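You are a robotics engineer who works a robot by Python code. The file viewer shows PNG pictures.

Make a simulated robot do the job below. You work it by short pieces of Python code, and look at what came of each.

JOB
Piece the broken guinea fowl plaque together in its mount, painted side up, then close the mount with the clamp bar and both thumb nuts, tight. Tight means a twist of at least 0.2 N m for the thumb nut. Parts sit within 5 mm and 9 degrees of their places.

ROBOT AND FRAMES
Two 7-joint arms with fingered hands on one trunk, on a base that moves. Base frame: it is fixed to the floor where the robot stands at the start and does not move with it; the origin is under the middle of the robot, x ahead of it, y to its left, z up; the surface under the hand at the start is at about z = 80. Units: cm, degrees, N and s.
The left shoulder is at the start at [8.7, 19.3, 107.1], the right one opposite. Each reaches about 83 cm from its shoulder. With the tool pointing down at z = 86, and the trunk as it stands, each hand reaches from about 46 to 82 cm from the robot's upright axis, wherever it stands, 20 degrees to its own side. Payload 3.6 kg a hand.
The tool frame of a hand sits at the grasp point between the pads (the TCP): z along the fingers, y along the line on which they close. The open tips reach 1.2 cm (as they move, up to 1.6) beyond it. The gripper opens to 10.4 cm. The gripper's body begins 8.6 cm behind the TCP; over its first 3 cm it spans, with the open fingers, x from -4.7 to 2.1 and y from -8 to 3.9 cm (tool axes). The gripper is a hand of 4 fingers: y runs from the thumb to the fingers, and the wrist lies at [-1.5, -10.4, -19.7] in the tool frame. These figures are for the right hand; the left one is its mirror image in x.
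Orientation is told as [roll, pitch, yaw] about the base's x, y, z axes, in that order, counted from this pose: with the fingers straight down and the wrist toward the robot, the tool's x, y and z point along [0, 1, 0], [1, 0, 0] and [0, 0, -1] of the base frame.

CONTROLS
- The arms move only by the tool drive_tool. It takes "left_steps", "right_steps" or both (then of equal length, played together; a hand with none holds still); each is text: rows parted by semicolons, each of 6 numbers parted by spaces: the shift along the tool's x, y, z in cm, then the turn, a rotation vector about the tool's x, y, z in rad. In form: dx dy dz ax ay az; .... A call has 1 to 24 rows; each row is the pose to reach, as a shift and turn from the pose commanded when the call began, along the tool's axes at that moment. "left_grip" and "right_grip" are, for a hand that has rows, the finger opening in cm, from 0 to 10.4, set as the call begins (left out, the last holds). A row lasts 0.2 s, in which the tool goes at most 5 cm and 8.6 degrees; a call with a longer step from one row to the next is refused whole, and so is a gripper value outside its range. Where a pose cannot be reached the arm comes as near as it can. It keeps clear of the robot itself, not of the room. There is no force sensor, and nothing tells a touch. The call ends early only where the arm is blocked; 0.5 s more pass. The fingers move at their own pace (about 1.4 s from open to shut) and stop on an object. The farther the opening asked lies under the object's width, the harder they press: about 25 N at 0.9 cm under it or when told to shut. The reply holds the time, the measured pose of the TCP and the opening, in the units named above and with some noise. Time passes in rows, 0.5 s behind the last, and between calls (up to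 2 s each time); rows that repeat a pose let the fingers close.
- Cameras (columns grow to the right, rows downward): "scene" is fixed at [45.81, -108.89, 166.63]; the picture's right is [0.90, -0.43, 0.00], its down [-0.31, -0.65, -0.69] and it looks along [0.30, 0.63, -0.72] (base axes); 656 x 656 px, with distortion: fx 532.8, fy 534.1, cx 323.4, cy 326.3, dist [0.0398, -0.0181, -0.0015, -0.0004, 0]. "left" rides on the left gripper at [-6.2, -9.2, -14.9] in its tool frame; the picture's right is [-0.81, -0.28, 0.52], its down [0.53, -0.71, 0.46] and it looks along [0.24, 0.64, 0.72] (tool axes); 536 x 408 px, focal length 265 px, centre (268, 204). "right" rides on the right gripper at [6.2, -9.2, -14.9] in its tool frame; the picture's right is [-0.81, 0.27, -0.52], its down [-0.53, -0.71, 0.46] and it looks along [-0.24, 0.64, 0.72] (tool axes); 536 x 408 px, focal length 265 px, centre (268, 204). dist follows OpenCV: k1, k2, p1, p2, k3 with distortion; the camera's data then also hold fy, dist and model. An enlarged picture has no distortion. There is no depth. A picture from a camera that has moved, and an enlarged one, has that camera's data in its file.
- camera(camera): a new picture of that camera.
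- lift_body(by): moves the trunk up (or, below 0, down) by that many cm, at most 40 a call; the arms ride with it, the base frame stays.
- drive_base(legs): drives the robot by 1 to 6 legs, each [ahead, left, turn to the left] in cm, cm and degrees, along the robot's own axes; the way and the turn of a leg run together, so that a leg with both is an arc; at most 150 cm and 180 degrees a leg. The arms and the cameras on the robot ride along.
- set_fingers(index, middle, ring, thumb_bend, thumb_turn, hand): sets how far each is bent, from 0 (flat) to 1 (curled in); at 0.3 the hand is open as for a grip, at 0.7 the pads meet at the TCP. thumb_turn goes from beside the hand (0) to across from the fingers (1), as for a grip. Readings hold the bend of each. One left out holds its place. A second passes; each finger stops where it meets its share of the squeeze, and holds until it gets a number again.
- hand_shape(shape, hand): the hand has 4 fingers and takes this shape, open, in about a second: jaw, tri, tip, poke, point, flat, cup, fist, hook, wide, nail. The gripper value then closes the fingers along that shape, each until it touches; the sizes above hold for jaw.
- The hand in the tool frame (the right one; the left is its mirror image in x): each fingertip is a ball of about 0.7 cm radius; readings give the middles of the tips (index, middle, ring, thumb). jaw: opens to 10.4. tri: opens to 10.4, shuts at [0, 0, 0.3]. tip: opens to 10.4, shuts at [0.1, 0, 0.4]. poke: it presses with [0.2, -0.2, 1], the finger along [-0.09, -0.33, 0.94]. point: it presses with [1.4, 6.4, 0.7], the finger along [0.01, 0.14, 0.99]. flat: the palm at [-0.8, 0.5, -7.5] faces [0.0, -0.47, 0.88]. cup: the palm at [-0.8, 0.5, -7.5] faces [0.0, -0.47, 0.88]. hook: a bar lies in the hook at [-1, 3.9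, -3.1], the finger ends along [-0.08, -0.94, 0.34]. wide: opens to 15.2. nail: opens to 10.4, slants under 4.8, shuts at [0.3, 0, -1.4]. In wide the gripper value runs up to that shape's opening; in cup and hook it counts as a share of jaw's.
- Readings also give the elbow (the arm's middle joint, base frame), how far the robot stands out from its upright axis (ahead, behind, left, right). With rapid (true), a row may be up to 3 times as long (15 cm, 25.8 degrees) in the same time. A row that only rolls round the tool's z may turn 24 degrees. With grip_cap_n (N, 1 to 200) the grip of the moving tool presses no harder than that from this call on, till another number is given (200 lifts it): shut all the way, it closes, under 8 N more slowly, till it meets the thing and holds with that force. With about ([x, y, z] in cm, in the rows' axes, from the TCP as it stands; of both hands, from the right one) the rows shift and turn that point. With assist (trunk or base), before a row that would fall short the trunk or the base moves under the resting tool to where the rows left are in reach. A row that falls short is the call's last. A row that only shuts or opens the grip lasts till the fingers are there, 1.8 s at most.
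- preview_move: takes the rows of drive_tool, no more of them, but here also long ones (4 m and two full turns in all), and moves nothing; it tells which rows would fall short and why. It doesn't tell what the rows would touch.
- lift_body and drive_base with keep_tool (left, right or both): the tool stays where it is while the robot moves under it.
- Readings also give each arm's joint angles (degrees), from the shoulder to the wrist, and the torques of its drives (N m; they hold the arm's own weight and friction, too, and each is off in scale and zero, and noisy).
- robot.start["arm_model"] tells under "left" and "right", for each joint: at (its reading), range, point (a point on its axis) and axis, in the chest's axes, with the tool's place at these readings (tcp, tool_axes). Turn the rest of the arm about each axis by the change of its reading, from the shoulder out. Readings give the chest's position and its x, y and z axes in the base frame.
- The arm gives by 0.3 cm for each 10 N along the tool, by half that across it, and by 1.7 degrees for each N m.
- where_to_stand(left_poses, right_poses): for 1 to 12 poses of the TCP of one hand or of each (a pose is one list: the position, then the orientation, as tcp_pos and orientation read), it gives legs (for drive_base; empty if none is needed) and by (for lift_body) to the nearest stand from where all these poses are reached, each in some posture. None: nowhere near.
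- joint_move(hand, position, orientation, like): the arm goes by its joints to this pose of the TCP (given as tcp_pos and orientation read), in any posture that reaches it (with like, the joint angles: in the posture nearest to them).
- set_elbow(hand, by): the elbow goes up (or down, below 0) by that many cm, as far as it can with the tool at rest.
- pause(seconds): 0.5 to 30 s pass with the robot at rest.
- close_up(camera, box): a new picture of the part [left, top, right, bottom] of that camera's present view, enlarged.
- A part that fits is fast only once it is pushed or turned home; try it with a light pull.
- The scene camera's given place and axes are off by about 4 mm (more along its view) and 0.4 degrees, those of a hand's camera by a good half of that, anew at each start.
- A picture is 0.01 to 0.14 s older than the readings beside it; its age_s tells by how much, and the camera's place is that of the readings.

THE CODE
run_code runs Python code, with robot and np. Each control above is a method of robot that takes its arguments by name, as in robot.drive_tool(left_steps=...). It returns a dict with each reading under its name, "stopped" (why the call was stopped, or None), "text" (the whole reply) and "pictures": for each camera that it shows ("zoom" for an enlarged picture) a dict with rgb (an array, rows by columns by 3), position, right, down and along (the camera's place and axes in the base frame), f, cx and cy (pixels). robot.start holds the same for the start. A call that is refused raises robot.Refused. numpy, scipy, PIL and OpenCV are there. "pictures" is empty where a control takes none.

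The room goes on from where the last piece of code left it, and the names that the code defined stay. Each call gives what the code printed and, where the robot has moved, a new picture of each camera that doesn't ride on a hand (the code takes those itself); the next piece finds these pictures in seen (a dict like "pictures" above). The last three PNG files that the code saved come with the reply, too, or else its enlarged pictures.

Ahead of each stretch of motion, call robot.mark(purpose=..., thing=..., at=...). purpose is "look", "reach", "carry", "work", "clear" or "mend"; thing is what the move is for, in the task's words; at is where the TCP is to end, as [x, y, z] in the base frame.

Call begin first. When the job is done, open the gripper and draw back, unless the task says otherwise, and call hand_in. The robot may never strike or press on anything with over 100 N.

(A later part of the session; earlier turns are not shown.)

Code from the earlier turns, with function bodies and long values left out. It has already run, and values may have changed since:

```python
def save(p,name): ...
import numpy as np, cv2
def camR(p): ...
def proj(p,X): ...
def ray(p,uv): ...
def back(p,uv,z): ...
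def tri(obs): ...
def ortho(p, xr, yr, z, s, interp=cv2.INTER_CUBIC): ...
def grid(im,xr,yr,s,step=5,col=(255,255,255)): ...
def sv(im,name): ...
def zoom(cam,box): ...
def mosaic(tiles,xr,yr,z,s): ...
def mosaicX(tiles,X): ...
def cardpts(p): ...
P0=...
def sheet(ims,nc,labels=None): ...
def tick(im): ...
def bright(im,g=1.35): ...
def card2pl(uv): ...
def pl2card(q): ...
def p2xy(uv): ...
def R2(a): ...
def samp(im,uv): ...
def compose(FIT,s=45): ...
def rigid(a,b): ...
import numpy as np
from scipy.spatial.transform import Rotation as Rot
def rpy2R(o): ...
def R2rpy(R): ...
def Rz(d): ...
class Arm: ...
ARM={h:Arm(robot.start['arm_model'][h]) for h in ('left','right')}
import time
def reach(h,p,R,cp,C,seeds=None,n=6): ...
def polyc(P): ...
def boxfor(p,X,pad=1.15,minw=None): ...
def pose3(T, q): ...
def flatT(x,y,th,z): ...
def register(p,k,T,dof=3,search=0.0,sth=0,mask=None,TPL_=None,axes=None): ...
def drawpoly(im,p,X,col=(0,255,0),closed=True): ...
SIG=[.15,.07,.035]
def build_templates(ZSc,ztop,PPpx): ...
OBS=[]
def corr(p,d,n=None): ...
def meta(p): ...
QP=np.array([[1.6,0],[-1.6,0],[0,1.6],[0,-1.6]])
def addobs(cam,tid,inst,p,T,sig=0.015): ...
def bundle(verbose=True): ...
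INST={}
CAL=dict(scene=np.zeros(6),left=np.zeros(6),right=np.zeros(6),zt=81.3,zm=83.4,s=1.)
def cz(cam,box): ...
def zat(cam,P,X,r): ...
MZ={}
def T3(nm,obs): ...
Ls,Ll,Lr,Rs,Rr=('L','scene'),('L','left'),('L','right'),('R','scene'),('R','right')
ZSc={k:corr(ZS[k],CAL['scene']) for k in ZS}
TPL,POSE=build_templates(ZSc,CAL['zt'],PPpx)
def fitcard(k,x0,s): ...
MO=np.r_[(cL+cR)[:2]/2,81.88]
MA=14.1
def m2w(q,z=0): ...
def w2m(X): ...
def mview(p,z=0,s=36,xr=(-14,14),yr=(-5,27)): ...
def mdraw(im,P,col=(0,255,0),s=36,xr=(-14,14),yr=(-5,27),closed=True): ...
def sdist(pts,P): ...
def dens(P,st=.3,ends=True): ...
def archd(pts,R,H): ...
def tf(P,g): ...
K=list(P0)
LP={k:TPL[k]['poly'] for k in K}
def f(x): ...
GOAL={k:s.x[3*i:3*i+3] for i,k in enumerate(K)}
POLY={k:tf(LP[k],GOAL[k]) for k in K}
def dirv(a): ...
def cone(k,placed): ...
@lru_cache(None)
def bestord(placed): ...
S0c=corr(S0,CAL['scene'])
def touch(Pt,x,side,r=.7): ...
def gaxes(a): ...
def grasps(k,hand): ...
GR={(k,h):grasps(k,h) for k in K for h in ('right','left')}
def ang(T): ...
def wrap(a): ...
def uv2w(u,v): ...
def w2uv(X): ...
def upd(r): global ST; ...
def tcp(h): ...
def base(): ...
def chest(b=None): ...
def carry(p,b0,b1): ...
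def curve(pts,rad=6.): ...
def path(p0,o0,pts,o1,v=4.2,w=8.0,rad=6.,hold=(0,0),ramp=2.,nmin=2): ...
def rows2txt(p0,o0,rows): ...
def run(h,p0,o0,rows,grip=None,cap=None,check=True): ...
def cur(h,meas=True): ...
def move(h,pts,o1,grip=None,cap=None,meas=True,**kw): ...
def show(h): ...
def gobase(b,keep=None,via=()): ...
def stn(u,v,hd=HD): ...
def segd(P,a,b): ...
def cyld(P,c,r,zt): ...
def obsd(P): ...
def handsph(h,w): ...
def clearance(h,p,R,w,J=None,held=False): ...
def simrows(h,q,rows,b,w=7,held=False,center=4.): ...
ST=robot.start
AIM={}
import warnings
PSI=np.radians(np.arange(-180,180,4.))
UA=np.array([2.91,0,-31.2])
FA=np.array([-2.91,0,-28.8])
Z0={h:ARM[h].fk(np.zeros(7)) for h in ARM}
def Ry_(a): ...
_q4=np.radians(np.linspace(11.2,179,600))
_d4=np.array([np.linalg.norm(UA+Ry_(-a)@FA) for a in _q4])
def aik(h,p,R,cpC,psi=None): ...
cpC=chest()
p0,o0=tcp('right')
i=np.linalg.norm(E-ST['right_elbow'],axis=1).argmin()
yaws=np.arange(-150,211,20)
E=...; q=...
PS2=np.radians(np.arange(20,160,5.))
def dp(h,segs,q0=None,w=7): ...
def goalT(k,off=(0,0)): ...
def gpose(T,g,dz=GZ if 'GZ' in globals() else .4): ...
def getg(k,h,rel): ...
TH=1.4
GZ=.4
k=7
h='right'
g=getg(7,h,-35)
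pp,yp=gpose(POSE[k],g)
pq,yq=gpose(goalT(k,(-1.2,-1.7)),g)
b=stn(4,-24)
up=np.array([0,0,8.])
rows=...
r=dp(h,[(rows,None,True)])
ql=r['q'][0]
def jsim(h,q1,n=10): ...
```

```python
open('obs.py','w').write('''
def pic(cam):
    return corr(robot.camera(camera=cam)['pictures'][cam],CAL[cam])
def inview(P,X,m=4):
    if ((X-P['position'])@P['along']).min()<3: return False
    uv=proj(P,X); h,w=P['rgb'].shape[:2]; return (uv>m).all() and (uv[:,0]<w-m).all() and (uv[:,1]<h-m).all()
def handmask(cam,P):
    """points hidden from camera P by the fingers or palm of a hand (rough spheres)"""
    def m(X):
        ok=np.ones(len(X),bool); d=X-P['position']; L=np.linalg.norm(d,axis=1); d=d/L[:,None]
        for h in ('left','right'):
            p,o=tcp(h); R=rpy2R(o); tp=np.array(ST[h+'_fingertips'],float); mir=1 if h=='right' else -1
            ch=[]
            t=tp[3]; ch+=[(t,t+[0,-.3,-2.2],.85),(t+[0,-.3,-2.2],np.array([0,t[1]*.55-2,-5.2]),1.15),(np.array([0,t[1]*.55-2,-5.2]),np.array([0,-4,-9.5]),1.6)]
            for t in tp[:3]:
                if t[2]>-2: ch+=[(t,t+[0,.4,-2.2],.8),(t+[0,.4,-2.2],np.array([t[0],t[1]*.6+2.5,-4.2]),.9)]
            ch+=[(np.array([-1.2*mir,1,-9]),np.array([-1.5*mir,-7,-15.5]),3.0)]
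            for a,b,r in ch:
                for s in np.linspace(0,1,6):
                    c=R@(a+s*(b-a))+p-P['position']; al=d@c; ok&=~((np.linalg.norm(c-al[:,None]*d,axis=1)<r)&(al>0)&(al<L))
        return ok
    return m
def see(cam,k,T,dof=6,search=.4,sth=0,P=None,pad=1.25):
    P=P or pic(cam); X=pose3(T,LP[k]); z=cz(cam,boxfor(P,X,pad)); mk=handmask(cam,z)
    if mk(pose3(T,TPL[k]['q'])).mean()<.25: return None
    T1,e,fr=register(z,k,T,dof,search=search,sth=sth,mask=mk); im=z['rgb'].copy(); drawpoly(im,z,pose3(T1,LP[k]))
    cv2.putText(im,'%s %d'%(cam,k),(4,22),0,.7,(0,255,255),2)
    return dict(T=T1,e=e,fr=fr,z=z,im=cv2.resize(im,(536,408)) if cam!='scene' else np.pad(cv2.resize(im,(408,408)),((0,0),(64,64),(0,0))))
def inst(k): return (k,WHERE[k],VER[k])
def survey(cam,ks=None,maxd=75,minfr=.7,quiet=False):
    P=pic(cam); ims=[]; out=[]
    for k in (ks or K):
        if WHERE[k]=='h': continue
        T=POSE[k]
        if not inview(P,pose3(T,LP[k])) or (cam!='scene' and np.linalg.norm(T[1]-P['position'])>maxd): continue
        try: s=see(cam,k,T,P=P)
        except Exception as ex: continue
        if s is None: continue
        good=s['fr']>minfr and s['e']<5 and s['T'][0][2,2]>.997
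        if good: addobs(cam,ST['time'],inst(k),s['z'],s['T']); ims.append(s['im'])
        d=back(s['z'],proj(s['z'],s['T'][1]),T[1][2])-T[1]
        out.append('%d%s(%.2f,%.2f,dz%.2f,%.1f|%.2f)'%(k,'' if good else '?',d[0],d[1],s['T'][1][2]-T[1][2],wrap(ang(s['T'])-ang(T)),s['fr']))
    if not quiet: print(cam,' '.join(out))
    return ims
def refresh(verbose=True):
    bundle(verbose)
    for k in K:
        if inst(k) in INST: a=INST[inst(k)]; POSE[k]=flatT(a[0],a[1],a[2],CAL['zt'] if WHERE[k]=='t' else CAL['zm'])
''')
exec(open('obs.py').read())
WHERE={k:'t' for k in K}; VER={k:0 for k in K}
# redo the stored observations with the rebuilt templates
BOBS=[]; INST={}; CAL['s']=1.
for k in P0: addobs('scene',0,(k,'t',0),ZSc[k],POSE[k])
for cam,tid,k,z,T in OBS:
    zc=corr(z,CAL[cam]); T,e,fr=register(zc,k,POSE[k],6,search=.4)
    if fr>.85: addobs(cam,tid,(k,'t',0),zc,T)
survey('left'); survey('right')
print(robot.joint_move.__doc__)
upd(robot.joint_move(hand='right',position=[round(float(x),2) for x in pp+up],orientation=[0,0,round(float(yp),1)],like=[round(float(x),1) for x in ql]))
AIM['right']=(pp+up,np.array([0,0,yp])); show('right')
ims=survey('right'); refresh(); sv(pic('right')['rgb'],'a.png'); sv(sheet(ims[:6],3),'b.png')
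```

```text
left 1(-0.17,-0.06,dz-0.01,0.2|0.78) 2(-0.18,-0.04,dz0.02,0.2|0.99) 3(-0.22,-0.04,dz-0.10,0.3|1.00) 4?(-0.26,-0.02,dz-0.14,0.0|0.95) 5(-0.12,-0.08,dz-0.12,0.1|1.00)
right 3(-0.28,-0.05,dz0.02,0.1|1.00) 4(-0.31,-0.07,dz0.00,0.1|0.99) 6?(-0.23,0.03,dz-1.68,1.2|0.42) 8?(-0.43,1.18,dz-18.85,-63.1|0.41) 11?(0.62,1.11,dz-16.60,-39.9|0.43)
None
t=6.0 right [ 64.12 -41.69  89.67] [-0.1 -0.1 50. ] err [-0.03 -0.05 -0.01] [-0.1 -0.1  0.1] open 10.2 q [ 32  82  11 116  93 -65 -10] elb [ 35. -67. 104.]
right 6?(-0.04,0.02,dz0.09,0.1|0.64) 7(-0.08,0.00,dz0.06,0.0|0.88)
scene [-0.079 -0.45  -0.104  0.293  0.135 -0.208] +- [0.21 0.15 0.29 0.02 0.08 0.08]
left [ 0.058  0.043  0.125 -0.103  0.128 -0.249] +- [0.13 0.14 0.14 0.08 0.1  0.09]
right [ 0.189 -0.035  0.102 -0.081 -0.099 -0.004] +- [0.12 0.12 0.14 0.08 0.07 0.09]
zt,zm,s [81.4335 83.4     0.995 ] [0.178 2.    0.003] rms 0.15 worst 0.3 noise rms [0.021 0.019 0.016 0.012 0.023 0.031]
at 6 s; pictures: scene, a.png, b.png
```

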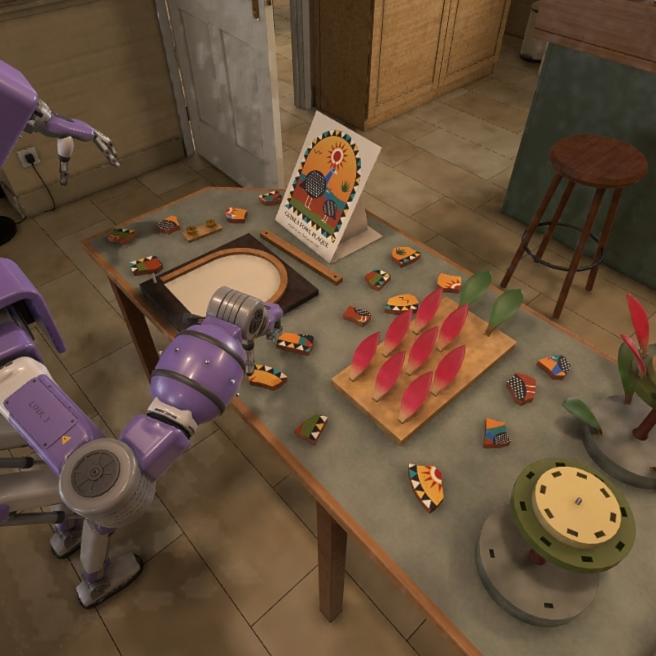

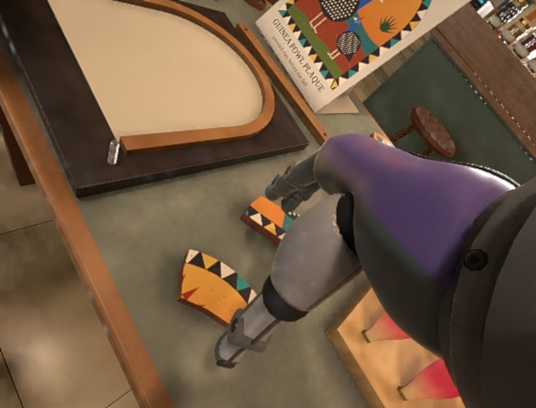

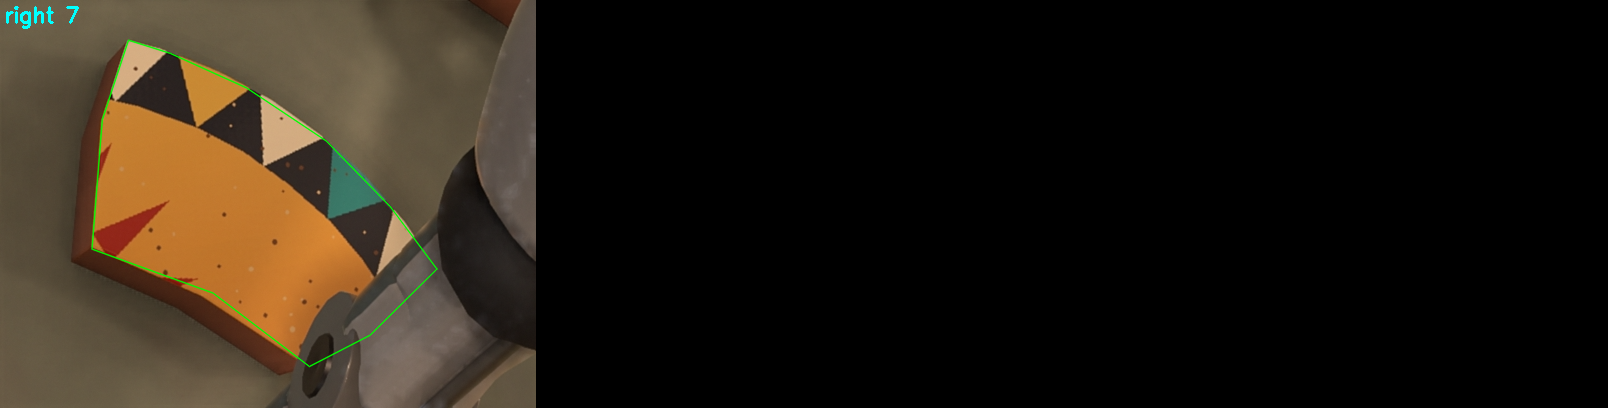

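```python
src=open('ba.py').read().replace("uv=uv,sig=sig*ppc)","uv=uv,sig=sig*ppc,q=QP.copy())").replace("QP*x[20]","o['q']*x[20]"); open('ba.py','w').write(src); exec(src)
for o_ in BOBS: o_['q']=QP.copy()
def rescale():
    s=CAL['s']
    for o_ in BOBS: o_['q']=o_['q']*s
    for k in K:
        TPL[k]['q']=TPL[k]['q']*s; TPL[k]['poly']=TPL[k]['poly']*s; LP[k]=TPL[k]['poly']; GOAL[k]=GOAL[k]*[s,s,1]; POLY[k]=tf(LP[k],GOAL[k])
    CAL['s']=1.; CAL['S']=CAL.get('S',1.)*s
def rc(p,cam): q=corr(meta(p),CAL[cam]); q['rgb']=p.get('rgb'); return q
def remount():
    global MO,MA,STUD
    def t3(obs): return tri([(rc(MZ[a,b],b),(np.array(uv,float)%656)) for (a,b),uv in obs])[0]
    cL=t3([(Ls,(389.5,357.5)),(Lr,(1660.5,198.5)),(Rs,(85,724.5))]); cR=back(rc(MZ[Rr],'right'),np.array([1600.5,878])%656,cL[2])
    sL=t3([(Ls,(321,291)),(Ll,(1079,153)),(Lr,(1563,172))]); sR=t3([(Rs,(355,1018)),(Rr,(1701,908))])
    MO=np.r_[(cL+cR)[:2]/2,cL[2]]; MA=(np.degrees(np.arctan2(*(cR-cL)[1::-1]))+np.degrees(np.arctan2(*(sR-sL)[1::-1])))/2+90; STUD=(sL,sR)
    print('mount',MO.round(2),round(MA,2),'width',np.linalg.norm(cR-cL).round(2),'studs',w2m(sL).round(2),w2m(sR).round(2),(sL[2]-MO[2]).round(2),'floor-table',(MO[2]-CAL['zt']+1.4).round(2))
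rescale(); remount()
pp,yp=gpose(POSE[7],g); print(pp,yp)
move('right',[pp+[0,0,1.8]],[0,0,yp],grip=6.4,v=2.5); print(ST['right_fingertips'],ST['right_bend'])
ims=survey('right',minfr=.6); refresh(); rescale(); remount(); sv(pic('right')['rgb'],'a.png'); sv(zat('scene',S0c,pp,6)['rgb'],'b.png')
```

```text
mount [ 55.36 -16.69  82.05] 14.1 width 21.05 studs [-12.55  -1.2 ] [12.5  -1.22] 2.75 floor-table 2.02
[ 64.10839389 -41.66919296  81.83348006] 49.921883587180645
t=7.5 right [ 64.11 -41.52  83.74] [-0.1 -0.1 50. ] err [0.   0.15 0.11] [-0.1 -0.1  0.1] open 6.33 q [ 28  77   8 116  86 -60 -12] elb [ 35. -67. 100.]
[[0.93, 3.94, 0.39], [-0.93, 3.84, 0.34], [-2.54, -0.73, -5.42], [-0.06, -4.0, 0.26]] [0.45, 0.45, 0.95, 0.46, 0.99]
right 7?(-1.01,-0.51,dz1.07,-1.9|0.40)
scene [-0.079 -0.45  -0.103  0.293  0.135 -0.208] +- [0.21 0.15 0.29 0.02 0.08 0.08]
left [ 0.058  0.042  0.125 -0.103  0.128 -0.249] +- [0.13 0.14 0.14 0.08 0.1  0.09]
right [ 0.189 -0.035  0.103 -0.081 -0.099 -0.004] +- [0.12 0.12 0.14 0.08 0.07 0.09]
zt,zm,s [81.4339 83.4     1.    ] [0.178 2.    0.003] rms 0.15 worst 0.3 noise rms [0.021 0.019 0.016 0.012 0.023 0.031]
mount [ 55.36 -16.69  82.05] 14.1 width 21.05 studs [-12.55  -1.2 ] [12.5  -1.22] 2.75 floor-table 2.02
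at 7 s; pictures: scene, a.png, b.png
```

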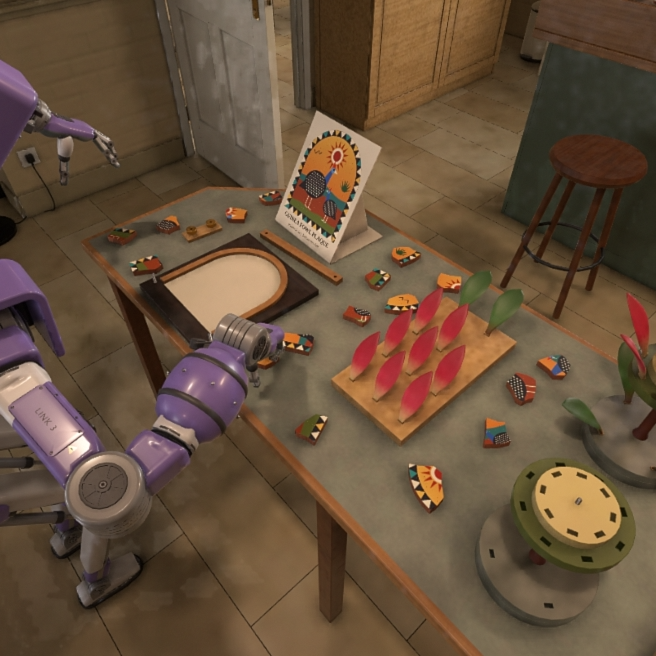

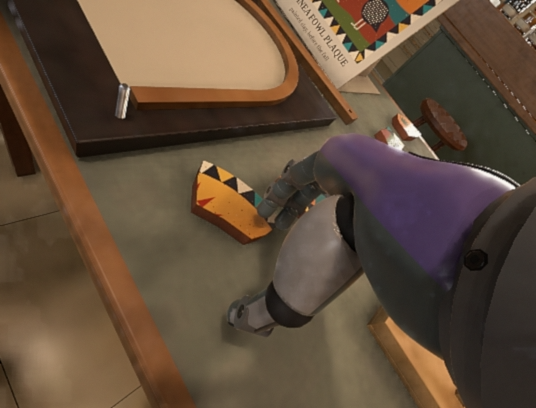

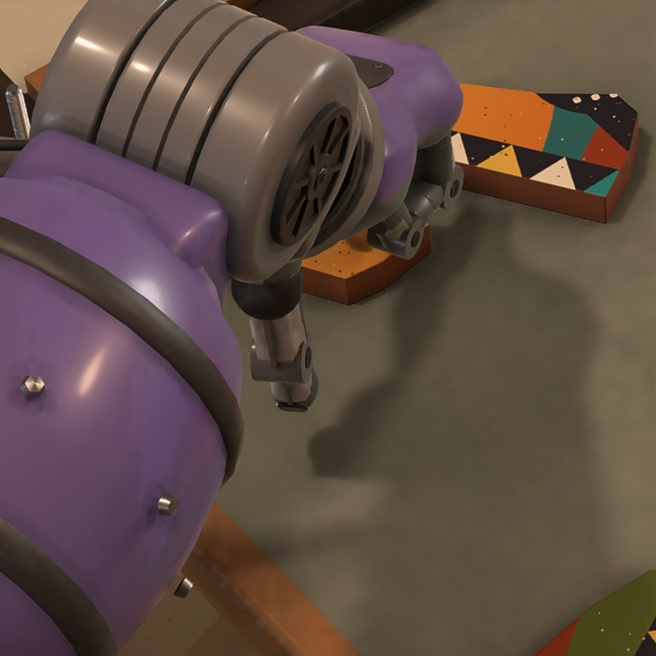

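```python
def tipsw(h):
    p,o=tcp(h); return np.array(ST[h+'_fingertips'],float)@rpy2R(o).T+p
def overlay(z,ks=(),hands=('right',)):
    im=z['rgb'].copy()
    for k in ks: drawpoly(im,z,pose3(POSE[k],LP[k]))
    for h in hands:
        for t in tipsw(h):
            d=(t-z['position'])@z['along']
            if d>1: cv2.circle(im,tuple(np.round(proj(z,t)).astype(int).tolist()),int(.7*z['f']/d),(0,255,255),1)
    return im
z=cz('right',[150,140,400,340]); sv(overlay(z,[7,6]),'a.png')
z=zat('scene',S0c,pp,6); sv(overlay(z,[7,6]),'b.png'); print(POSE[7],tipsw('right'))
```

```text
(array([[ 0.99607496,  0.08851366,  0.        ],
       [-0.08851366,  0.99607496,  0.        ],
       [ 0.        ,  0.        ,  1.        ]]), array([ 64.45175912, -42.03747454,  81.43393945])) [[ 65.93111986 -37.90391186  83.35525463]
 [ 67.2915551  -39.17611441  83.40832625]
 [ 65.57318362 -43.71306152  89.16314253]
 [ 61.58545526 -44.62268451  83.4731242 ]]
at 7 s; pictures: a.png, b.png
```

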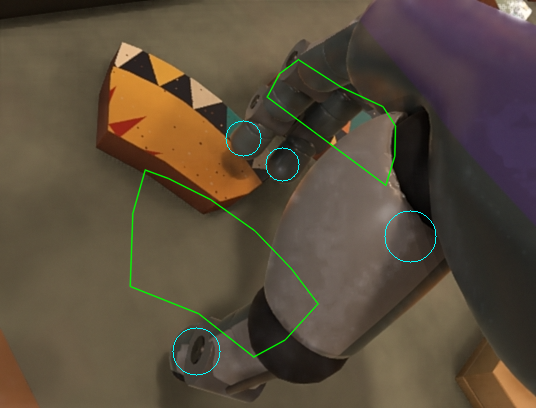

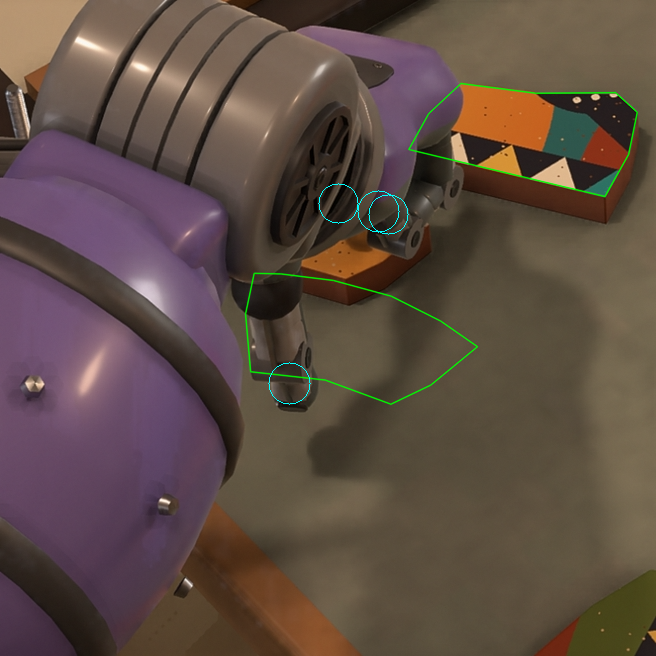

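```python
print(ST['text'])
z=cz('right',[150,140,400,340]); c=back(z,(175,130),CAL['zt']); print(c)
T0=flatT(c[0],c[1],ang(POSE[7]),CAL['zt'])
T,e,fr=register(z,7,T0,3,search=1.2,sth=30,mask=handmask('right',z)); print(T[1],ang(T),ang(POSE[7]),e,fr)
s=see('right',7,T); print(s['T'][1],ang(s['T']),s['T'][0][:,2],s['e'],s['fr']); sv(s['im'],'a.png')
survey('scene',[k for k in K if k!=7],minfr=2)
```

```text
time: 7.5
left_tcp_pos: [45.53, 10.63, 104.29]
left_orientation: [0.0, 0.0, 16.0]
left_opening: 10.36
left_shape: jaw
left_bend: [0.3, 0.3, 0.3, 0.3, 0.97]
left_fingertips: [[-0.55, 5.74, 0.29], [0.99, 5.89, 0.43], [2.8, 6.03, -0.07], [-0.04, -5.9, 0.15]]
left_joint angles: [110.9, 56.8, -32.9, 133.5, 78.8, -115.2, 61.0]
left_joint torques: [10.38, 3.0, 4.15, -1.19, -0.55, 0.43, 0.07]
left_elbow: [24.31, 28.47, 105.42]
right_tcp_pos: [64.11, -41.52, 83.74]
right_orientation: [-0.1, -0.1, 50.0]
right_opening: 6.33
right_shape: tri
right_bend: [0.45, 0.45, 0.95, 0.46, 0.99]
right_fingertips: [[0.93, 3.94, 0.39], [-0.93, 3.84, 0.34], [-2.54, -0.73, -5.42], [-0.06, -4.0, 0.26]]
right_joint angles: [28.0, 77.2, 8.0, 115.8, 86.4, -60.5, -11.8]
right_joint torques: [5.5, 13.29, 5.57, 0.49, 0.05, 0.46, 0.11]
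right_elbow: [34.69, -66.87, 100.25]
right joints allow a turn about the tool's z of: [90.0, -170.0]
trunk travel left (down, up): [-30.0, 23.6]
robot x, y, heading: [10.66, -21.64, 15.9]
stands out: [52.8, 28.4, 52.1, 56.7]
chest position: [17.13, -19.85, 108.3]
chest axes: [[0.7955, 0.2279, -0.5615], [-0.2754, 0.9613, 0.0], [0.5398, 0.1546, 0.8275]]
[ 64.30421072 -36.46657375  81.43393945]
[ 65.04871993 -36.29777799  81.43393945] -4.64619438088864 -5.078104952480834 9.014358520507812 0.5410764872521246
[ 65.02696834 -36.31767029  81.45940205] -4.417681600754278 [ 0.00156658 -0.00503547  0.99998609] 7.808807373046875 0.5392553622015379
scene 1?(-0.01,0.02,dz-0.14,0.1|1.00) 2?(-0.01,0.01,dz-0.06,0.1|0.99) 3?(0.01,-0.03,dz0.20,0.1|1.00) 4?(-0.00,-0.03,dz-0.01,0.1|0.99) 5?(0.01,-0.02,dz0.16,0.0|1.00) 6?(0.01,-0.02,dz0.07,-0.0|0.89) 8?(0.00,-0.01,dz0.04,0.0|1.00) 9?(-0.00,0.00,dz-0.09,0.1|1.00) 10?(-0.01,-0.01,dz-0.05,0.0|1.00) 11?(-0.00,-0.01,dz0.05,-0.0|1.00) 12?(-0.00,-0.01,dz0.06,0.1|1.00) 13?(0.01,-0.01,dz-0.97,-0.4|0.99) 14?(-0.00,-0.00,dz0.07,0.0|1.00) 15?(0.00,-0.01,dz0.08,0.0|1.00) 16?(-0.00,0.00,dz-0.05,0.0|1.00) 17?(-0.00,-0.00,dz-0.05,0.0|1.00)
at 7 s; pictures: a.png
```

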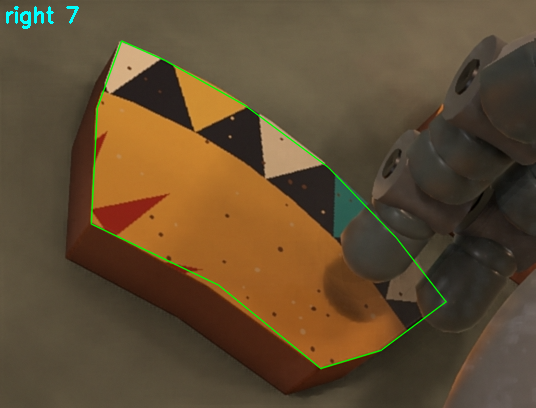

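```python
src=open('reg.py').read()
src=src.replace("""            return r.ravel()
""","""            if B is not None:
                m=c*g+b; w_=1/(1+(r*r).sum(1)/1500)
                for _ in range(2):
                    mm=(m*m).sum(1)*w_; a=np.linalg.solve((B*mm[:,None]).T@B+np.eye(B.shape[1])*mm.sum()*2e-4,B.T@(w_*(m*(col-m)).sum(1)))
                    r=m*(1+np.clip(B@a,-.5,.8))[:,None]-col; w_=1/(1+(r*r).sum(1)/600)
            return r.ravel()
""").replace("""        def f(x,raw=False):""","""        B=None if lev==0 else np.stack([(qq[:,0]/3)**i*(qq[:,1]/3)**j for i in range(4) for j in range(4-i)],1)
        def f(x,raw=False):""")
open('reg.py','w').write(src); exec(src)
src=open('grasp.py').read().replace('+.6*mir','+.9').replace('-1.1*mir','-.9').replace('o-.15*mir','o'); open('grasp.py','w').write(src); exec(src)
GR={}
for k in K: GR[k,'right']=GR[k,'left']=grasps(k,'right')
s=see('right',7,s['T']); print(s['T'][1],ang(s['T']),s['e'],s['fr'])
VER[7]=1; POSE[7]=flatT(*back(s['z'],proj(s['z'],s['T'][1]),CAL['zt'])[:2],ang(s['T']),CAL['zt']); addobs('right',ST['time'],inst(7),s['z'],s['T'])
GZ=-.1; exec(open('plan.py').read())
g=getg(7,'right',-35); pp,yp=gpose(POSE[7],g); print(g,pp,yp)
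robot.mark(purpose='mend',thing='plaque shard (upper right arch), which has shifted',at=[round(float(x),1) for x in pp])
p0,o0=cur('right')
move('right',[[pp[0],pp[1],p0[2]],pp],[0,0,yp],v=2.2,rad=.8)
s=see('right',7,POSE[7]); print(s['T'][1]-POSE[7][1],ang(s['T']),s['e'],s['fr'])
z=cz('right',[170,160,370,340]); sv(overlay(z,[7,6]),'a.png'); print(ST['right_fingertips'])
```

```text
[ 64.989408   -36.34919399  81.521585  ] -4.335626414468097 2.8141822009627475 0.8089842169162282
{'a': 55, 'c': np.float64(12.128419429500982), 'ang': np.float64(11.128419429500982), 'o': np.float64(0.1), 'p': array([-0.03943992,  0.11801864]), 'w': np.float64(4.1148780352879974), 'wmax': np.float64(4.264542547520749), 'di': np.float64(0.1496645122327518)} [ 65.0165129  -36.18539841  81.33393945] 50.664373585531905
t=9.1 right [ 65.09 -36.3   81.13] [ 0.1  0.  50.4] err [ 0.07 -0.11 -0.2 ] [ 0.1  0.  -0.3] open 6.33 q [ 50  68 -14 116  75 -64  -5] elb [ 38. -64.  96.]
[-0.20364935  0.05957135 -0.07912587] -4.170786274088234 3.4971294726068294 0.5651558073654391
[[0.93, 3.94, 0.39], [-0.93, 3.84, 0.34], [-2.54, -0.73, -5.42], [-0.06, -4.0, 0.26]]
at 9 s; pictures: scene, a.png
```

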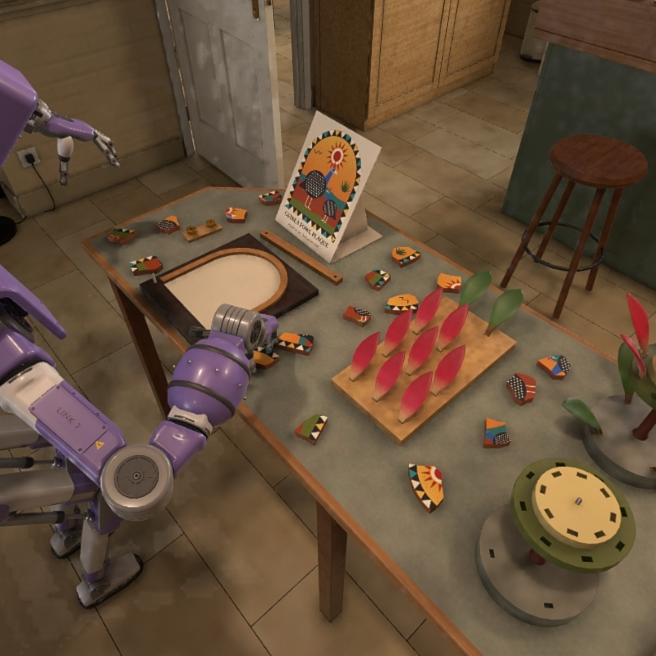

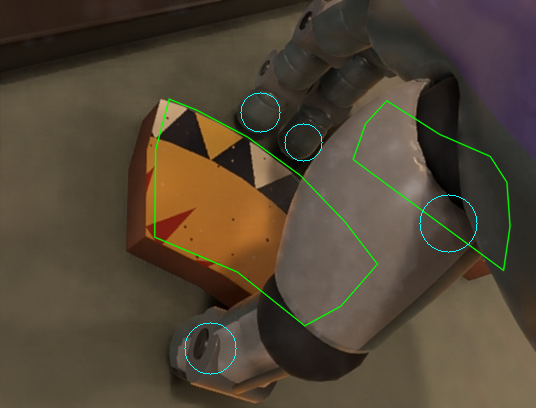

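```python
def grip(h,w,cap=None,dz=0):
    kw={h+'_steps':'0 0 %.3f 0 0 0'%(-dz),h+'_grip':round(float(w),2)}
    if cap: kw['grip_cap_n']=cap
    upd(robot.drive_tool(**kw)); AIM[h]=(AIM[h][0]+[0,0,dz],AIM[h][1]); show(h); print(ST[h+'_fingertips'])
def inhand(h,T):
    p,o=tcp(h); R=rpy2R(o); return (R.T@T[0],R.T@(T[1]-p))
def fromhand(h,G,p=None,o=None):
    if p is None: p,o=tcp(h)
    R=rpy2R(o); return (R@G[0],R@G[1]+p)
def fmtG(G): return 'pos %s tilt %s yaw %.1f'%(G[1].round(2),np.degrees(G[0][:2,2]).round(1),np.degrees(np.arctan2(G[0][0,0],G[0][1,0])))
G0=inhand('right',s['T']); print(fmtG(G0))
robot.mark(purpose='reach',thing='plaque shard (upper right arch)',at=[round(float(x),1) for x in pp])
grip('right',0,cap=10)
s=see('right',7,fromhand('right',G0),search=.6,sth=5); G1=inhand('right',s['T']); print(fmtG(G1),s['e'],s['fr'],s['T'][1]); sv(s['im'],'a.png')
```

```text
pos [ 0.22 -0.12 -0.22] tilt [-0.  -0.3] yaw -54.6
t=10.6 right [ 65.08 -36.3   81.13] [ 0.1  0.  50.4] err [ 0.06 -0.11 -0.2 ] [ 0.1  0.  -0.3] open 3.86 q [ 50  68 -14 116  75 -64  -5] elb [ 38. -64.  96.]
[[0.95, 2.59, 0.33], [-0.9, 2.44, 0.4], [-2.45, -0.69, -5.73], [-0.03, -2.88, 0.32]]
pos [ 0.2  -0.2  -0.21] tilt [ 0.1 -0.3] yaw -53.6 3.3189427067566513 0.5586806960744638 [ 64.79496853 -36.32428349  81.33559764]
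at 11 s; pictures: scene, a.png
```

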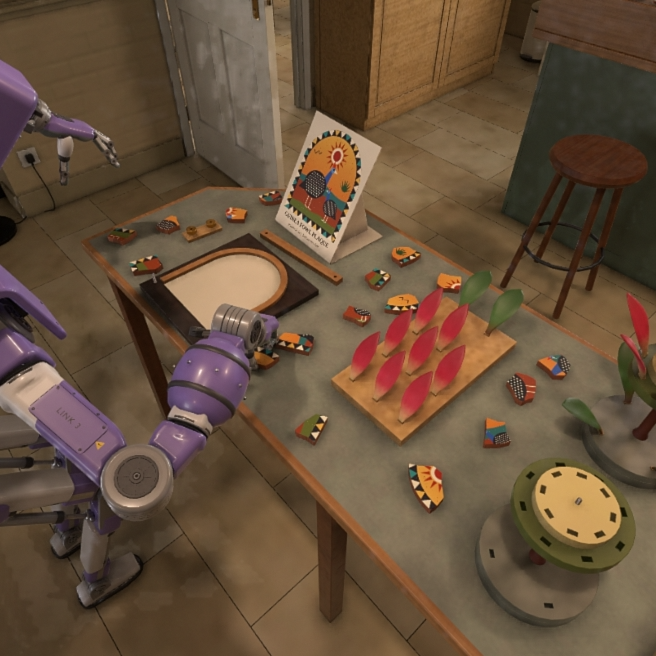

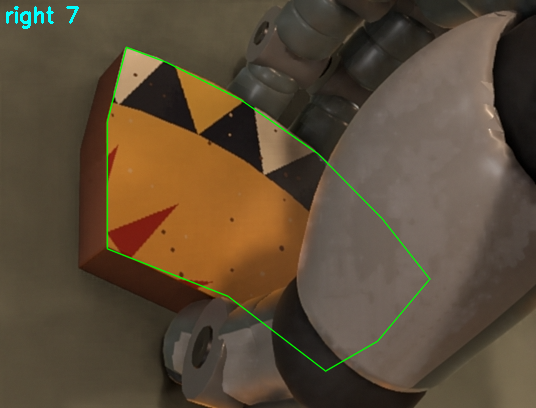

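```python
open('place.py','w').write('''
RR=10.66; RH=24.25
def w2g(T): return np.r_[w2m(T[1]),np.radians(wrap(ang(T)-MA+90))]
def g2T(g): return (Rz(MA-90+np.degrees(g[2])),m2w(g[:2],TH))
def placed(): return [k for k in K if WHERE[k]=='m']
def actual(ks=None): return {j:tf(LP[j],w2g(POSE[j])) for j in (placed() if ks is None else ks)}
def freed(pts,others):
    d=archd(pts,RR,RH); lo=pts[:,1]<.2
    if lo.any():
        a=np.abs(pts[lo,0]); d[lo]=np.minimum(np.hypot(np.maximum(np.maximum(RR-a,a-RR-1.5),0),.2-pts[lo,1]),np.hypot(a-12.52,pts[lo,1]+1.2)-.35)
    for P in others: d=np.minimum(d,sdist(pts,P))
    return d
def gapof(P,others,D=None):
    d=freed(dens(P,.35) if D is None else D,others).min()
    for Q in others: d=min(d,sdist(Q,P).min())
    return d
def plan_place(k,tips,others,goal=None,need=.35,ball=1.05,verbose=True):
    """tips: opened fingertip centres in shard coordinates. returns set-down offset and via offset"""
    g=GOAL[k] if goal is None else goal; P=tf(LP[k],g); D=dens(P,.35); Tp=tf(tips,g)
    others=[Q for Q in others if sdist(D,Q).min()<7]
    cl=lambda o: gapof(P+o,others,D+o)
    A=np.arange(-100,101,4.); sc=[min(cl(dirv(a)*d)-.05*d for d in (.4,1.))+.3*cl(dirv(a)*1.) for a in A]; a0=A[np.argmax(sc)]
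    best=None
    for d in np.arange(.5,9,.2):
        cands=[]
        for a in np.arange(-90,91,5.):
            o=dirv(a)*d
            if freed(Tp+o,others).min()<ball or (g[1]+o[1])<-1.5: continue
            c=cl(o)
            if c<need: continue
            for dv in (0,.7,1.4,2.2,3.2,4.2):
                if dv>d: break
                v=dirv(a0)*dv; cs=[cl(v+(o-v)*t)-min(.3,.5*cl(dirv(a0)*np.linalg.norm(v+(o-v)*t)) if dv else .8*cl(dirv(a0)*d*t)) for t in (.15,.3,.5,.75)]
                if min(cs)>-.02: cands.append((dv+np.linalg.norm(o-v)+.1*dv-.3*min(c,.6),o,v,c)); break
        if cands: best=min(cands,key=lambda x:x[0]); break
    if verbose: print('dir',a0,'offset',best and best[1].round(2),'via',best and best[2].round(2),'gap',best and round(best[3],2))
    return (best[1],best[2]) if best else None
def tips_in_shard(h,G,extra=.4):
    t=np.array(ST[h+'_fingertips'],float)[[0,1,3]]; t[:,1]+=np.array([1,1,-1])*(extra+.12); return ((t-G[1])@G[0])[:,:2]
def tool_for(G,T):
    R=T[0]@G[0].T; return T[1]-R@G[1],R2rpy(R)
def near(o,ref): o=np.array(o,float); o[2]=ref+wrap(o[2]-ref); return o
''')
exec(open('place.py').read())
WHERE[7]='h'; G=G1
off,via=plan_place(7,tips_in_shard('right',G),[])
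Tset=g2T(GOAL[7]+np.r_[off,0]); pq,oq=tool_for(G,Tset); print(pq,oq)
p0,o0=cur('right'); pts=[[p0[0],p0[1],87.5],[pq[0],pq[1],87.5],pq+[0,0,1.8]]
rows=path(p0,o0,pts,oq,hold=(2,1),rad=4); print(len(rows)); print(robot.preview_move(right_steps=rows2txt(p0,o0,rows))['text'])
```

```text
dir -48.0 offset [-1.34 -1.34] via [-0. -0.] gap 1.92
[ 74.26058163 -16.57284196  83.24647708] [  0.0765746    0.25742246 -21.79899364]
12
every row is in reach
right fingertips at the last pose, as now bent (base frame): [[76.9, -16.7, 84.7], [76.1, -18.3, 84.7], [72.7, -18.6, 90.8], [71.5, -15.5, 84.8]]
at 11 s; pictures: scene
```

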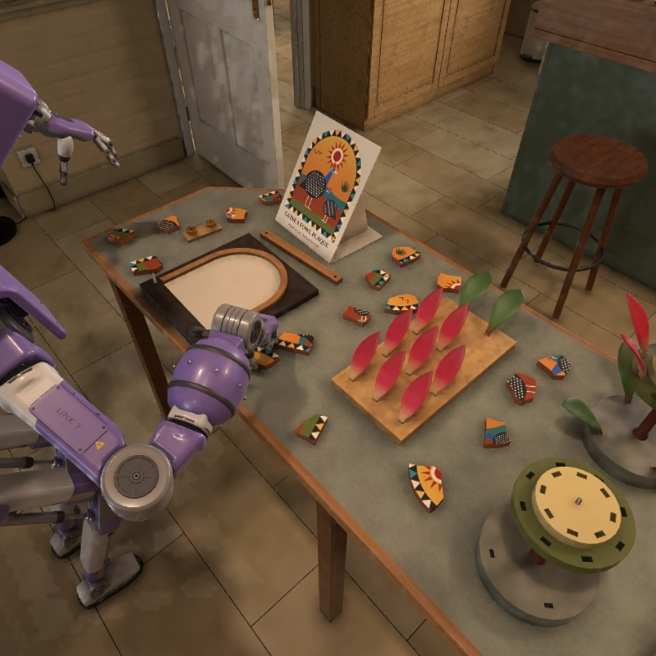

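```python
robot.mark(purpose='carry',thing='plaque shard (upper right arch)',at=[round(float(x),1) for x in pq])
move('right',pts,oq,hold=(2,1),rad=4)
s=see('right',7,fromhand('right',G),search=.4); G2=inhand('right',s['T']); print(fmtG(G2),s['e'],s['fr'],s['T'][1]); print(ST['right_fingertips'])
s2=see('scene',7,s['T'],search=.4); 
if s2: print(s2['T'][1],s2['e'],s2['fr'],ang(s2['T']),ang(s['T']))
def rimline(R=None,z=0):
    R=R or RR; cy=RH-RR; a=np.linspace(0,np.pi,60); return m2w(np.vstack([[R,.2],np.stack([R*np.cos(a),cy+R*np.sin(a)],1),[-R,.2]]),z)
def mover(z,hands=('right',),ks=None):
    im=overlay(z,placed() if ks is None else ks,hands)
    drawpoly(im,z,rimline(RR,.9),(0,0,255),False); drawpoly(im,z,rimline(RR+1.5,.9),(0,0,255),False); drawpoly(im,z,m2w(np.array([[-10.5,0],[10.5,0]])),(0,0,255),False); return im
z=cz('right',[80,100,380,340]); sv(mover(z),'a.png')
z=zat('scene',S0c,m2w([0,14]),12); sv(mover(z),'b.png')
```

```text
t=13.5 right [ 74.05 -16.54  85.07] [  0.    0.1 -21.7] err [-0.21  0.03  0.02] [-0.1 -0.2  0.1] open 3.79 q [  92   17  -47   90   15 -112   72] elb [ 52. -38.  93.]
pos [ 0.21 -0.11 -0.4 ] tilt [-1.8  0.1] yaw -52.6 12.651462855218384 0.3360987454471874 [ 74.0243169  -16.30603721  85.4660189 ]
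[[0.8, 2.54, 0.38], [-0.9, 2.44, 0.4], [-2.46, -0.45, -6.6], [-0.03, -2.88, 0.32]]
[ 74.25561263 -15.62079955  84.68605311] 16.633884150510415 0.35350060704168357 -73.08087836380572 -74.2740258894548
at 14 s; pictures: scene, a.png, b.png
```

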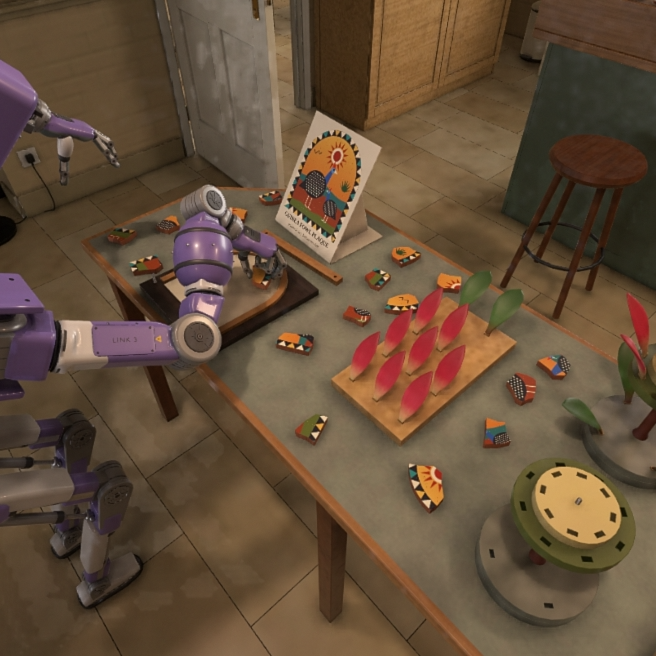

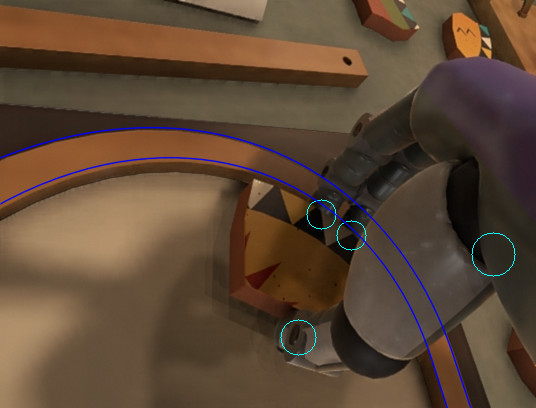

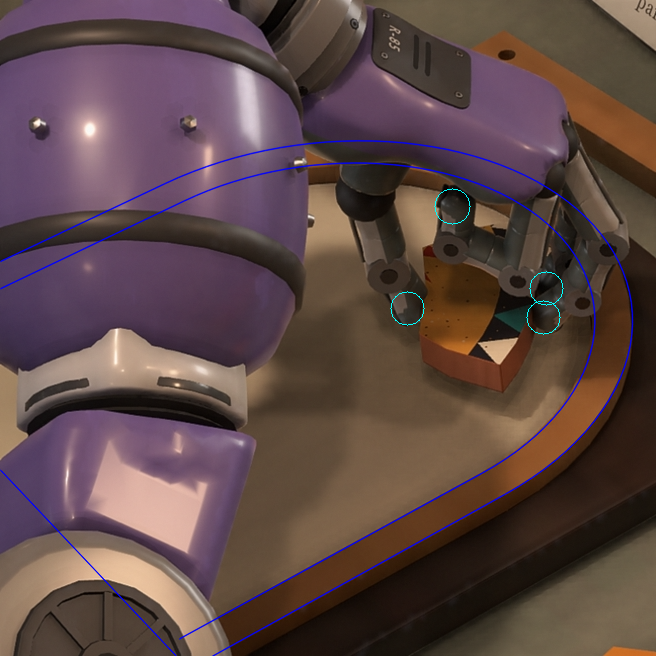

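```python
open('reg2.py','w').write('''
def register(p,k,T,dof=3,search=0.0,sth=0,mask=None,dbg=False):
    tp=TPL[k]; q=tp['q']; img=p['rgb'].astype(np.float32); h,w=img.shape[:2]
    u0=proj(p,pose3(T,np.array([[0,0],[1,0],[0,1.]]))); ppc=np.sqrt(abs(np.linalg.det(u0[1:]-u0[0])))
    def mk(x):
        x=np.r_[x,np.zeros(6-len(x))]
        return (T[0]@Rot.from_rotvec([x[4],x[5],x[2]]).as_matrix(),T[1]+T[0]@np.array([x[0],x[1],x[3]]))
    uv=proj(p,pose3(T,q)); ok=(uv[:,0]>8)&(uv[:,0]<w-8)&(uv[:,1]>8)&(uv[:,1]<h-8)
    if mask is not None: ok&=mask(pose3(T,q))
    x=np.zeros(dof); st=.075*CAL.get('S',1.); IJ=np.round((q-q.min(0))/st).astype(int)
    for lev,sg in enumerate(SIG):
        im=cv2.GaussianBlur(img,(0,0),max(sg*ppc,.6)); sel=ok.copy(); ds=2 if lev==0 else 1
        if ds==2: sel&=(IJ[:,0]%2==0)&(IJ[:,1]%2==0)
        col=tp['col'][lev][sel]; qq=q[sel]; I,J=(IJ[sel]//ds).T; sh=(I.max()+1,J.max()+1); lt=np.log(col+14); sgm=(1.0 if lev==0 else .45)/st/ds
        def grab(x):
            uv=(proj(p,pose3(mk(x),qq))-.5).astype(np.float32); return cv2.remap(im,uv[None,:,0],uv[None,:,1],cv2.INTER_LINEAR,borderMode=cv2.BORDER_REPLICATE)[0] if lev==0 else samp(im,uv+.5)
        def resid(c,w_,g):
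            d=np.log(c*g+14)-lt; A=np.zeros(sh+(4,),np.float32); A[I,J,:3]=d*w_[:,None]; A[I,J,3]=w_
            A=cv2.GaussianBlur(A,(0,0),sgm,borderType=cv2.BORDER_CONSTANT)[I,J]; d=d-A[:,:3]/(A[:,3:]+1e-6)
            m=d.mean(1,keepdims=True); return (d-m)*1.5+m*.8
        def weights(c):
            g=np.median((col+4)/(c+4),0); w_=np.ones(len(c))
            for _ in range(2): r=resid(c,w_,g); w_=1/(1+(r*r).sum(1)/.03)
            return w_,g,r
        if lev==0 and search>0:
            best=(1e9,x); n=int(round(search/.2))
            for a in np.radians(np.arange(-sth,sth+.1,5)):
                for dx in np.arange(-n,n+1)*.2:
                    for dy in np.arange(-n,n+1)*.2:
                        xx=np.zeros(dof); xx[:3]=dx,dy,a; e=np.log1p((weights(grab(xx))[2]**2).sum(1)/.03).mean()
                        if e<best[0]: best=(e,xx)
            x=best[1]
        nd=3 if lev==0 else dof; hs=np.array([.02,.02,.008,.03,.01,.01])*(2 if lev==0 else 1 if lev==1 else .6); H=None
        for it in range(12):
            w_,g,r=weights(grab(x)); Jm=[]
            for i in range(nd):
                d=np.zeros(dof); d[i]=hs[i]; Jm.append(((resid(grab(x+d),w_,g)-resid(grab(x-d),w_,g))/(2*hs[i])).ravel())
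            Jm=np.array(Jm).T; ww=np.repeat(w_,3); H=(Jm*ww[:,None]).T@Jm; lam=np.array([0,0,0,.5,30,30])[:nd]
            dx=-np.linalg.solve(H+np.diag(lam+1e-6),Jm.T@(ww*r.ravel())+lam*x[:nd]); x=x.copy(); x[:nd]+=dx*1.3
            if np.abs(dx/hs[:nd]).max()<.04: break
    w_,g,r=weights(grab(x)); e=np.sqrt((r*r).sum(1))
    if dbg:
        A=np.zeros(sh+(3,),np.uint8); A[I,J]=np.clip(128+r*300,0,255); B=A*0; B[I,J]=np.clip(grab(x)*g,0,255); C=A*0; C[I,J]=np.clip(col,0,255); sv(cv2.resize(np.hstack([A,B,C]),None,fx=5,fy=5,interpolation=0),'c.png')
    return mk(x),float(np.median(e)*40),float((e<.2).mean()*ok.mean())
''')
exec(open('reg2.py').read())
t0=time.time()
s=see('right',7,fromhand('right',G),search=.4); G2=inhand('right',s['T']); print(fmtG(G2),s['e'],s['fr'],s['T'][1],time.time()-t0)
register(s['z'],7,s['T'],6,mask=handmask('right',s['z']),dbg=True)
s2=see('scene',7,s['T'],search=.4,dof=3); print(s2['T'][1],s2['e'],s2['fr'],ang(s2['T']),ang(s['T']))
sv(bright(np.hstack([s['im'],s2['im']]),2),'a.png')
survey('scene',[1,4,9,13,16],minfr=2)
```

```text
pos [ 0.21 -0.13 -0.42] tilt [-1.4  0.1] yaw -52.8 5.469430923461914 0.4496155402670983 [ 74.00752593 -16.30124603  85.49364098] 2.085144519805908
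[ 74.0810627  -16.482442    85.48960715] 6.158536911010742 0.584581141238365 -74.45210474804288 -74.52531032152271
scene 1?(-0.01,0.01,dz0.01,0.1|0.96) 4?(-0.00,-0.03,dz0.01,0.1|0.96) 9?(0.00,0.00,dz-0.09,0.0|0.98) 13?(0.00,-0.00,dz0.02,-0.0|1.00) 16?(-0.00,0.00,dz-0.07,0.0|0.99)
at 14 s; pictures: c.png, a.png
```

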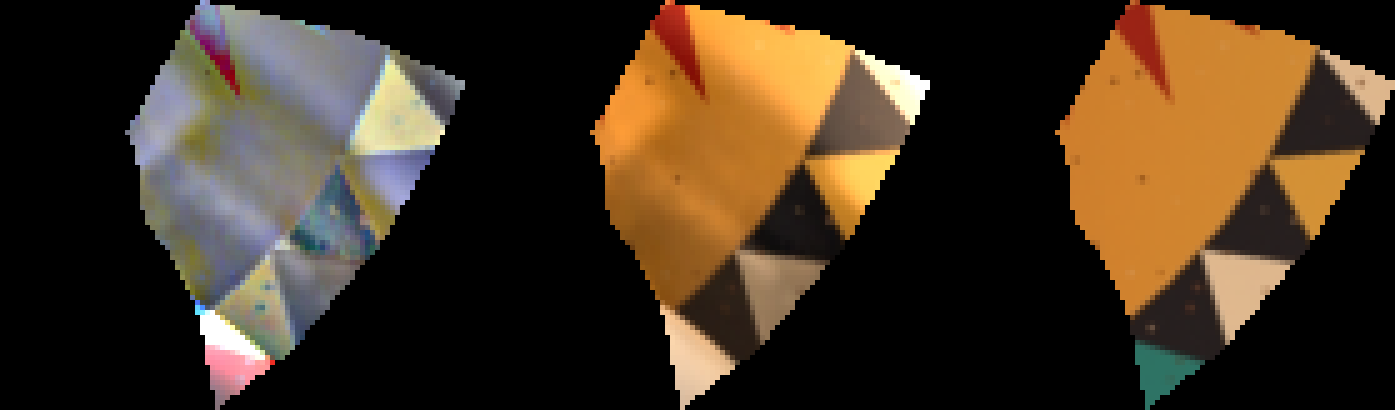

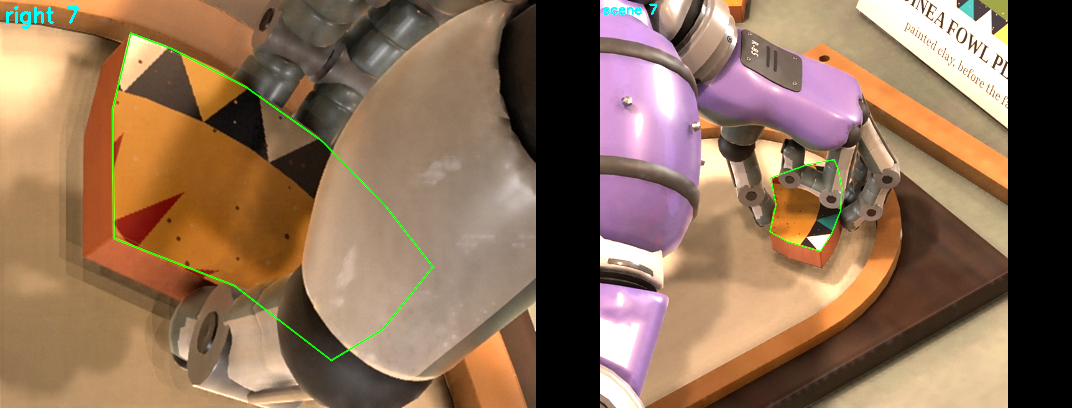

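```python
G=(G1[0]@Rz(0),G1[1].copy()); G=(Rot.from_matrix([G1[0],G2[0]]).mean().as_matrix(),(G1[1]+G2[1])/2)
pq,oq=tool_for(G,Tset); oq[:2]=0; pq[2]-=.05; print(pq,oq)
move('right',[pq],oq,v=1.0)
s=see('right',7,fromhand('right',G),search=.2); print(fmtG(inhand('right',s['T'])),s['e'],s['fr'],s['T'][1],w2g(s['T'])-GOAL[7])
grip('right',5.0)
robot.mark(purpose='work',thing='plaque shard (upper right arch): slide it home',at=[round(float(x),1) for x in m2w(GOAL[7][:2],2.4)])
move('right',[AIM['right'][0]+[0,0,1.85]],None,meas=False,v=1.5)
s=see('right',7,s['T'],search=.2); print(fmtG(inhand('right',s['T'])),s['e'],s['fr'],s['T'][1],w2g(s['T'])-GOAL[7])
s2=see('scene',7,s['T'],search=.4,dof=3); print(s2['T'][1],s2['e'],s2['fr'],w2g(s2['T'])-GOAL[7])
sv(bright(np.hstack([s['im'],s2['im']]),2),'a.png')
```

```text
[ 74.22431926 -16.56458156  83.09079096] [  0.           0.         -22.17664747]
t=14.5 right [ 74.3  -16.67  83.19] [  0.    0.1 -22.1] err [ 0.08 -0.11  0.1 ] [0.  0.1 0.1] open 3.8 q [  92   18  -48   90   15 -110   74] elb [ 52. -38.  92.]
pos [-0.09 -0.16 -0.42] tilt [-0.5 -0.1] yaw -53.0 5.086977481842041 0.4413193039255362 [ 74.11574163 -16.68840759  83.60764959] [-0.98431138 -1.47030616  0.00478219]
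t=16.0 right [ 74.09 -16.43  83.37] [ -0.1   0.  -22. ] err [-0.13  0.13  0.28] [-0.1  0.   0.2] open 5.0 q [  91   18  -49   90   15 -110   74] elb [ 52. -38.  92.]
[[0.76, 3.28, 0.33], [-0.93, 2.89, 0.28], [-2.46, -0.67, -5.56], [-0.01, -3.32, 0.32]]
t=17.1 right [ 74.53 -16.5   85.03] [ -0.2   0.2 -22.1] err [0.31 0.06 0.09] [-0.2  0.2  0.1] open 5.2 q [  93   18  -48   89   16 -112   73] elb [ 52. -38.  93.]
pos [-0.23 -0.34  1.55] tilt [-0.4 -0.6] yaw -53.1 4.389969825744629 0.4755159854309996 [ 74.11782491 -16.58571812  83.48124953] [-1.08339904 -1.44326724  0.00353505]
[ 74.33917659 -16.30243155  83.48304953] 3.533961772918701 0.773573452043707 [-1.30422127 -1.15956776  0.00173209]
at 17 s; pictures: scene, a.png
```

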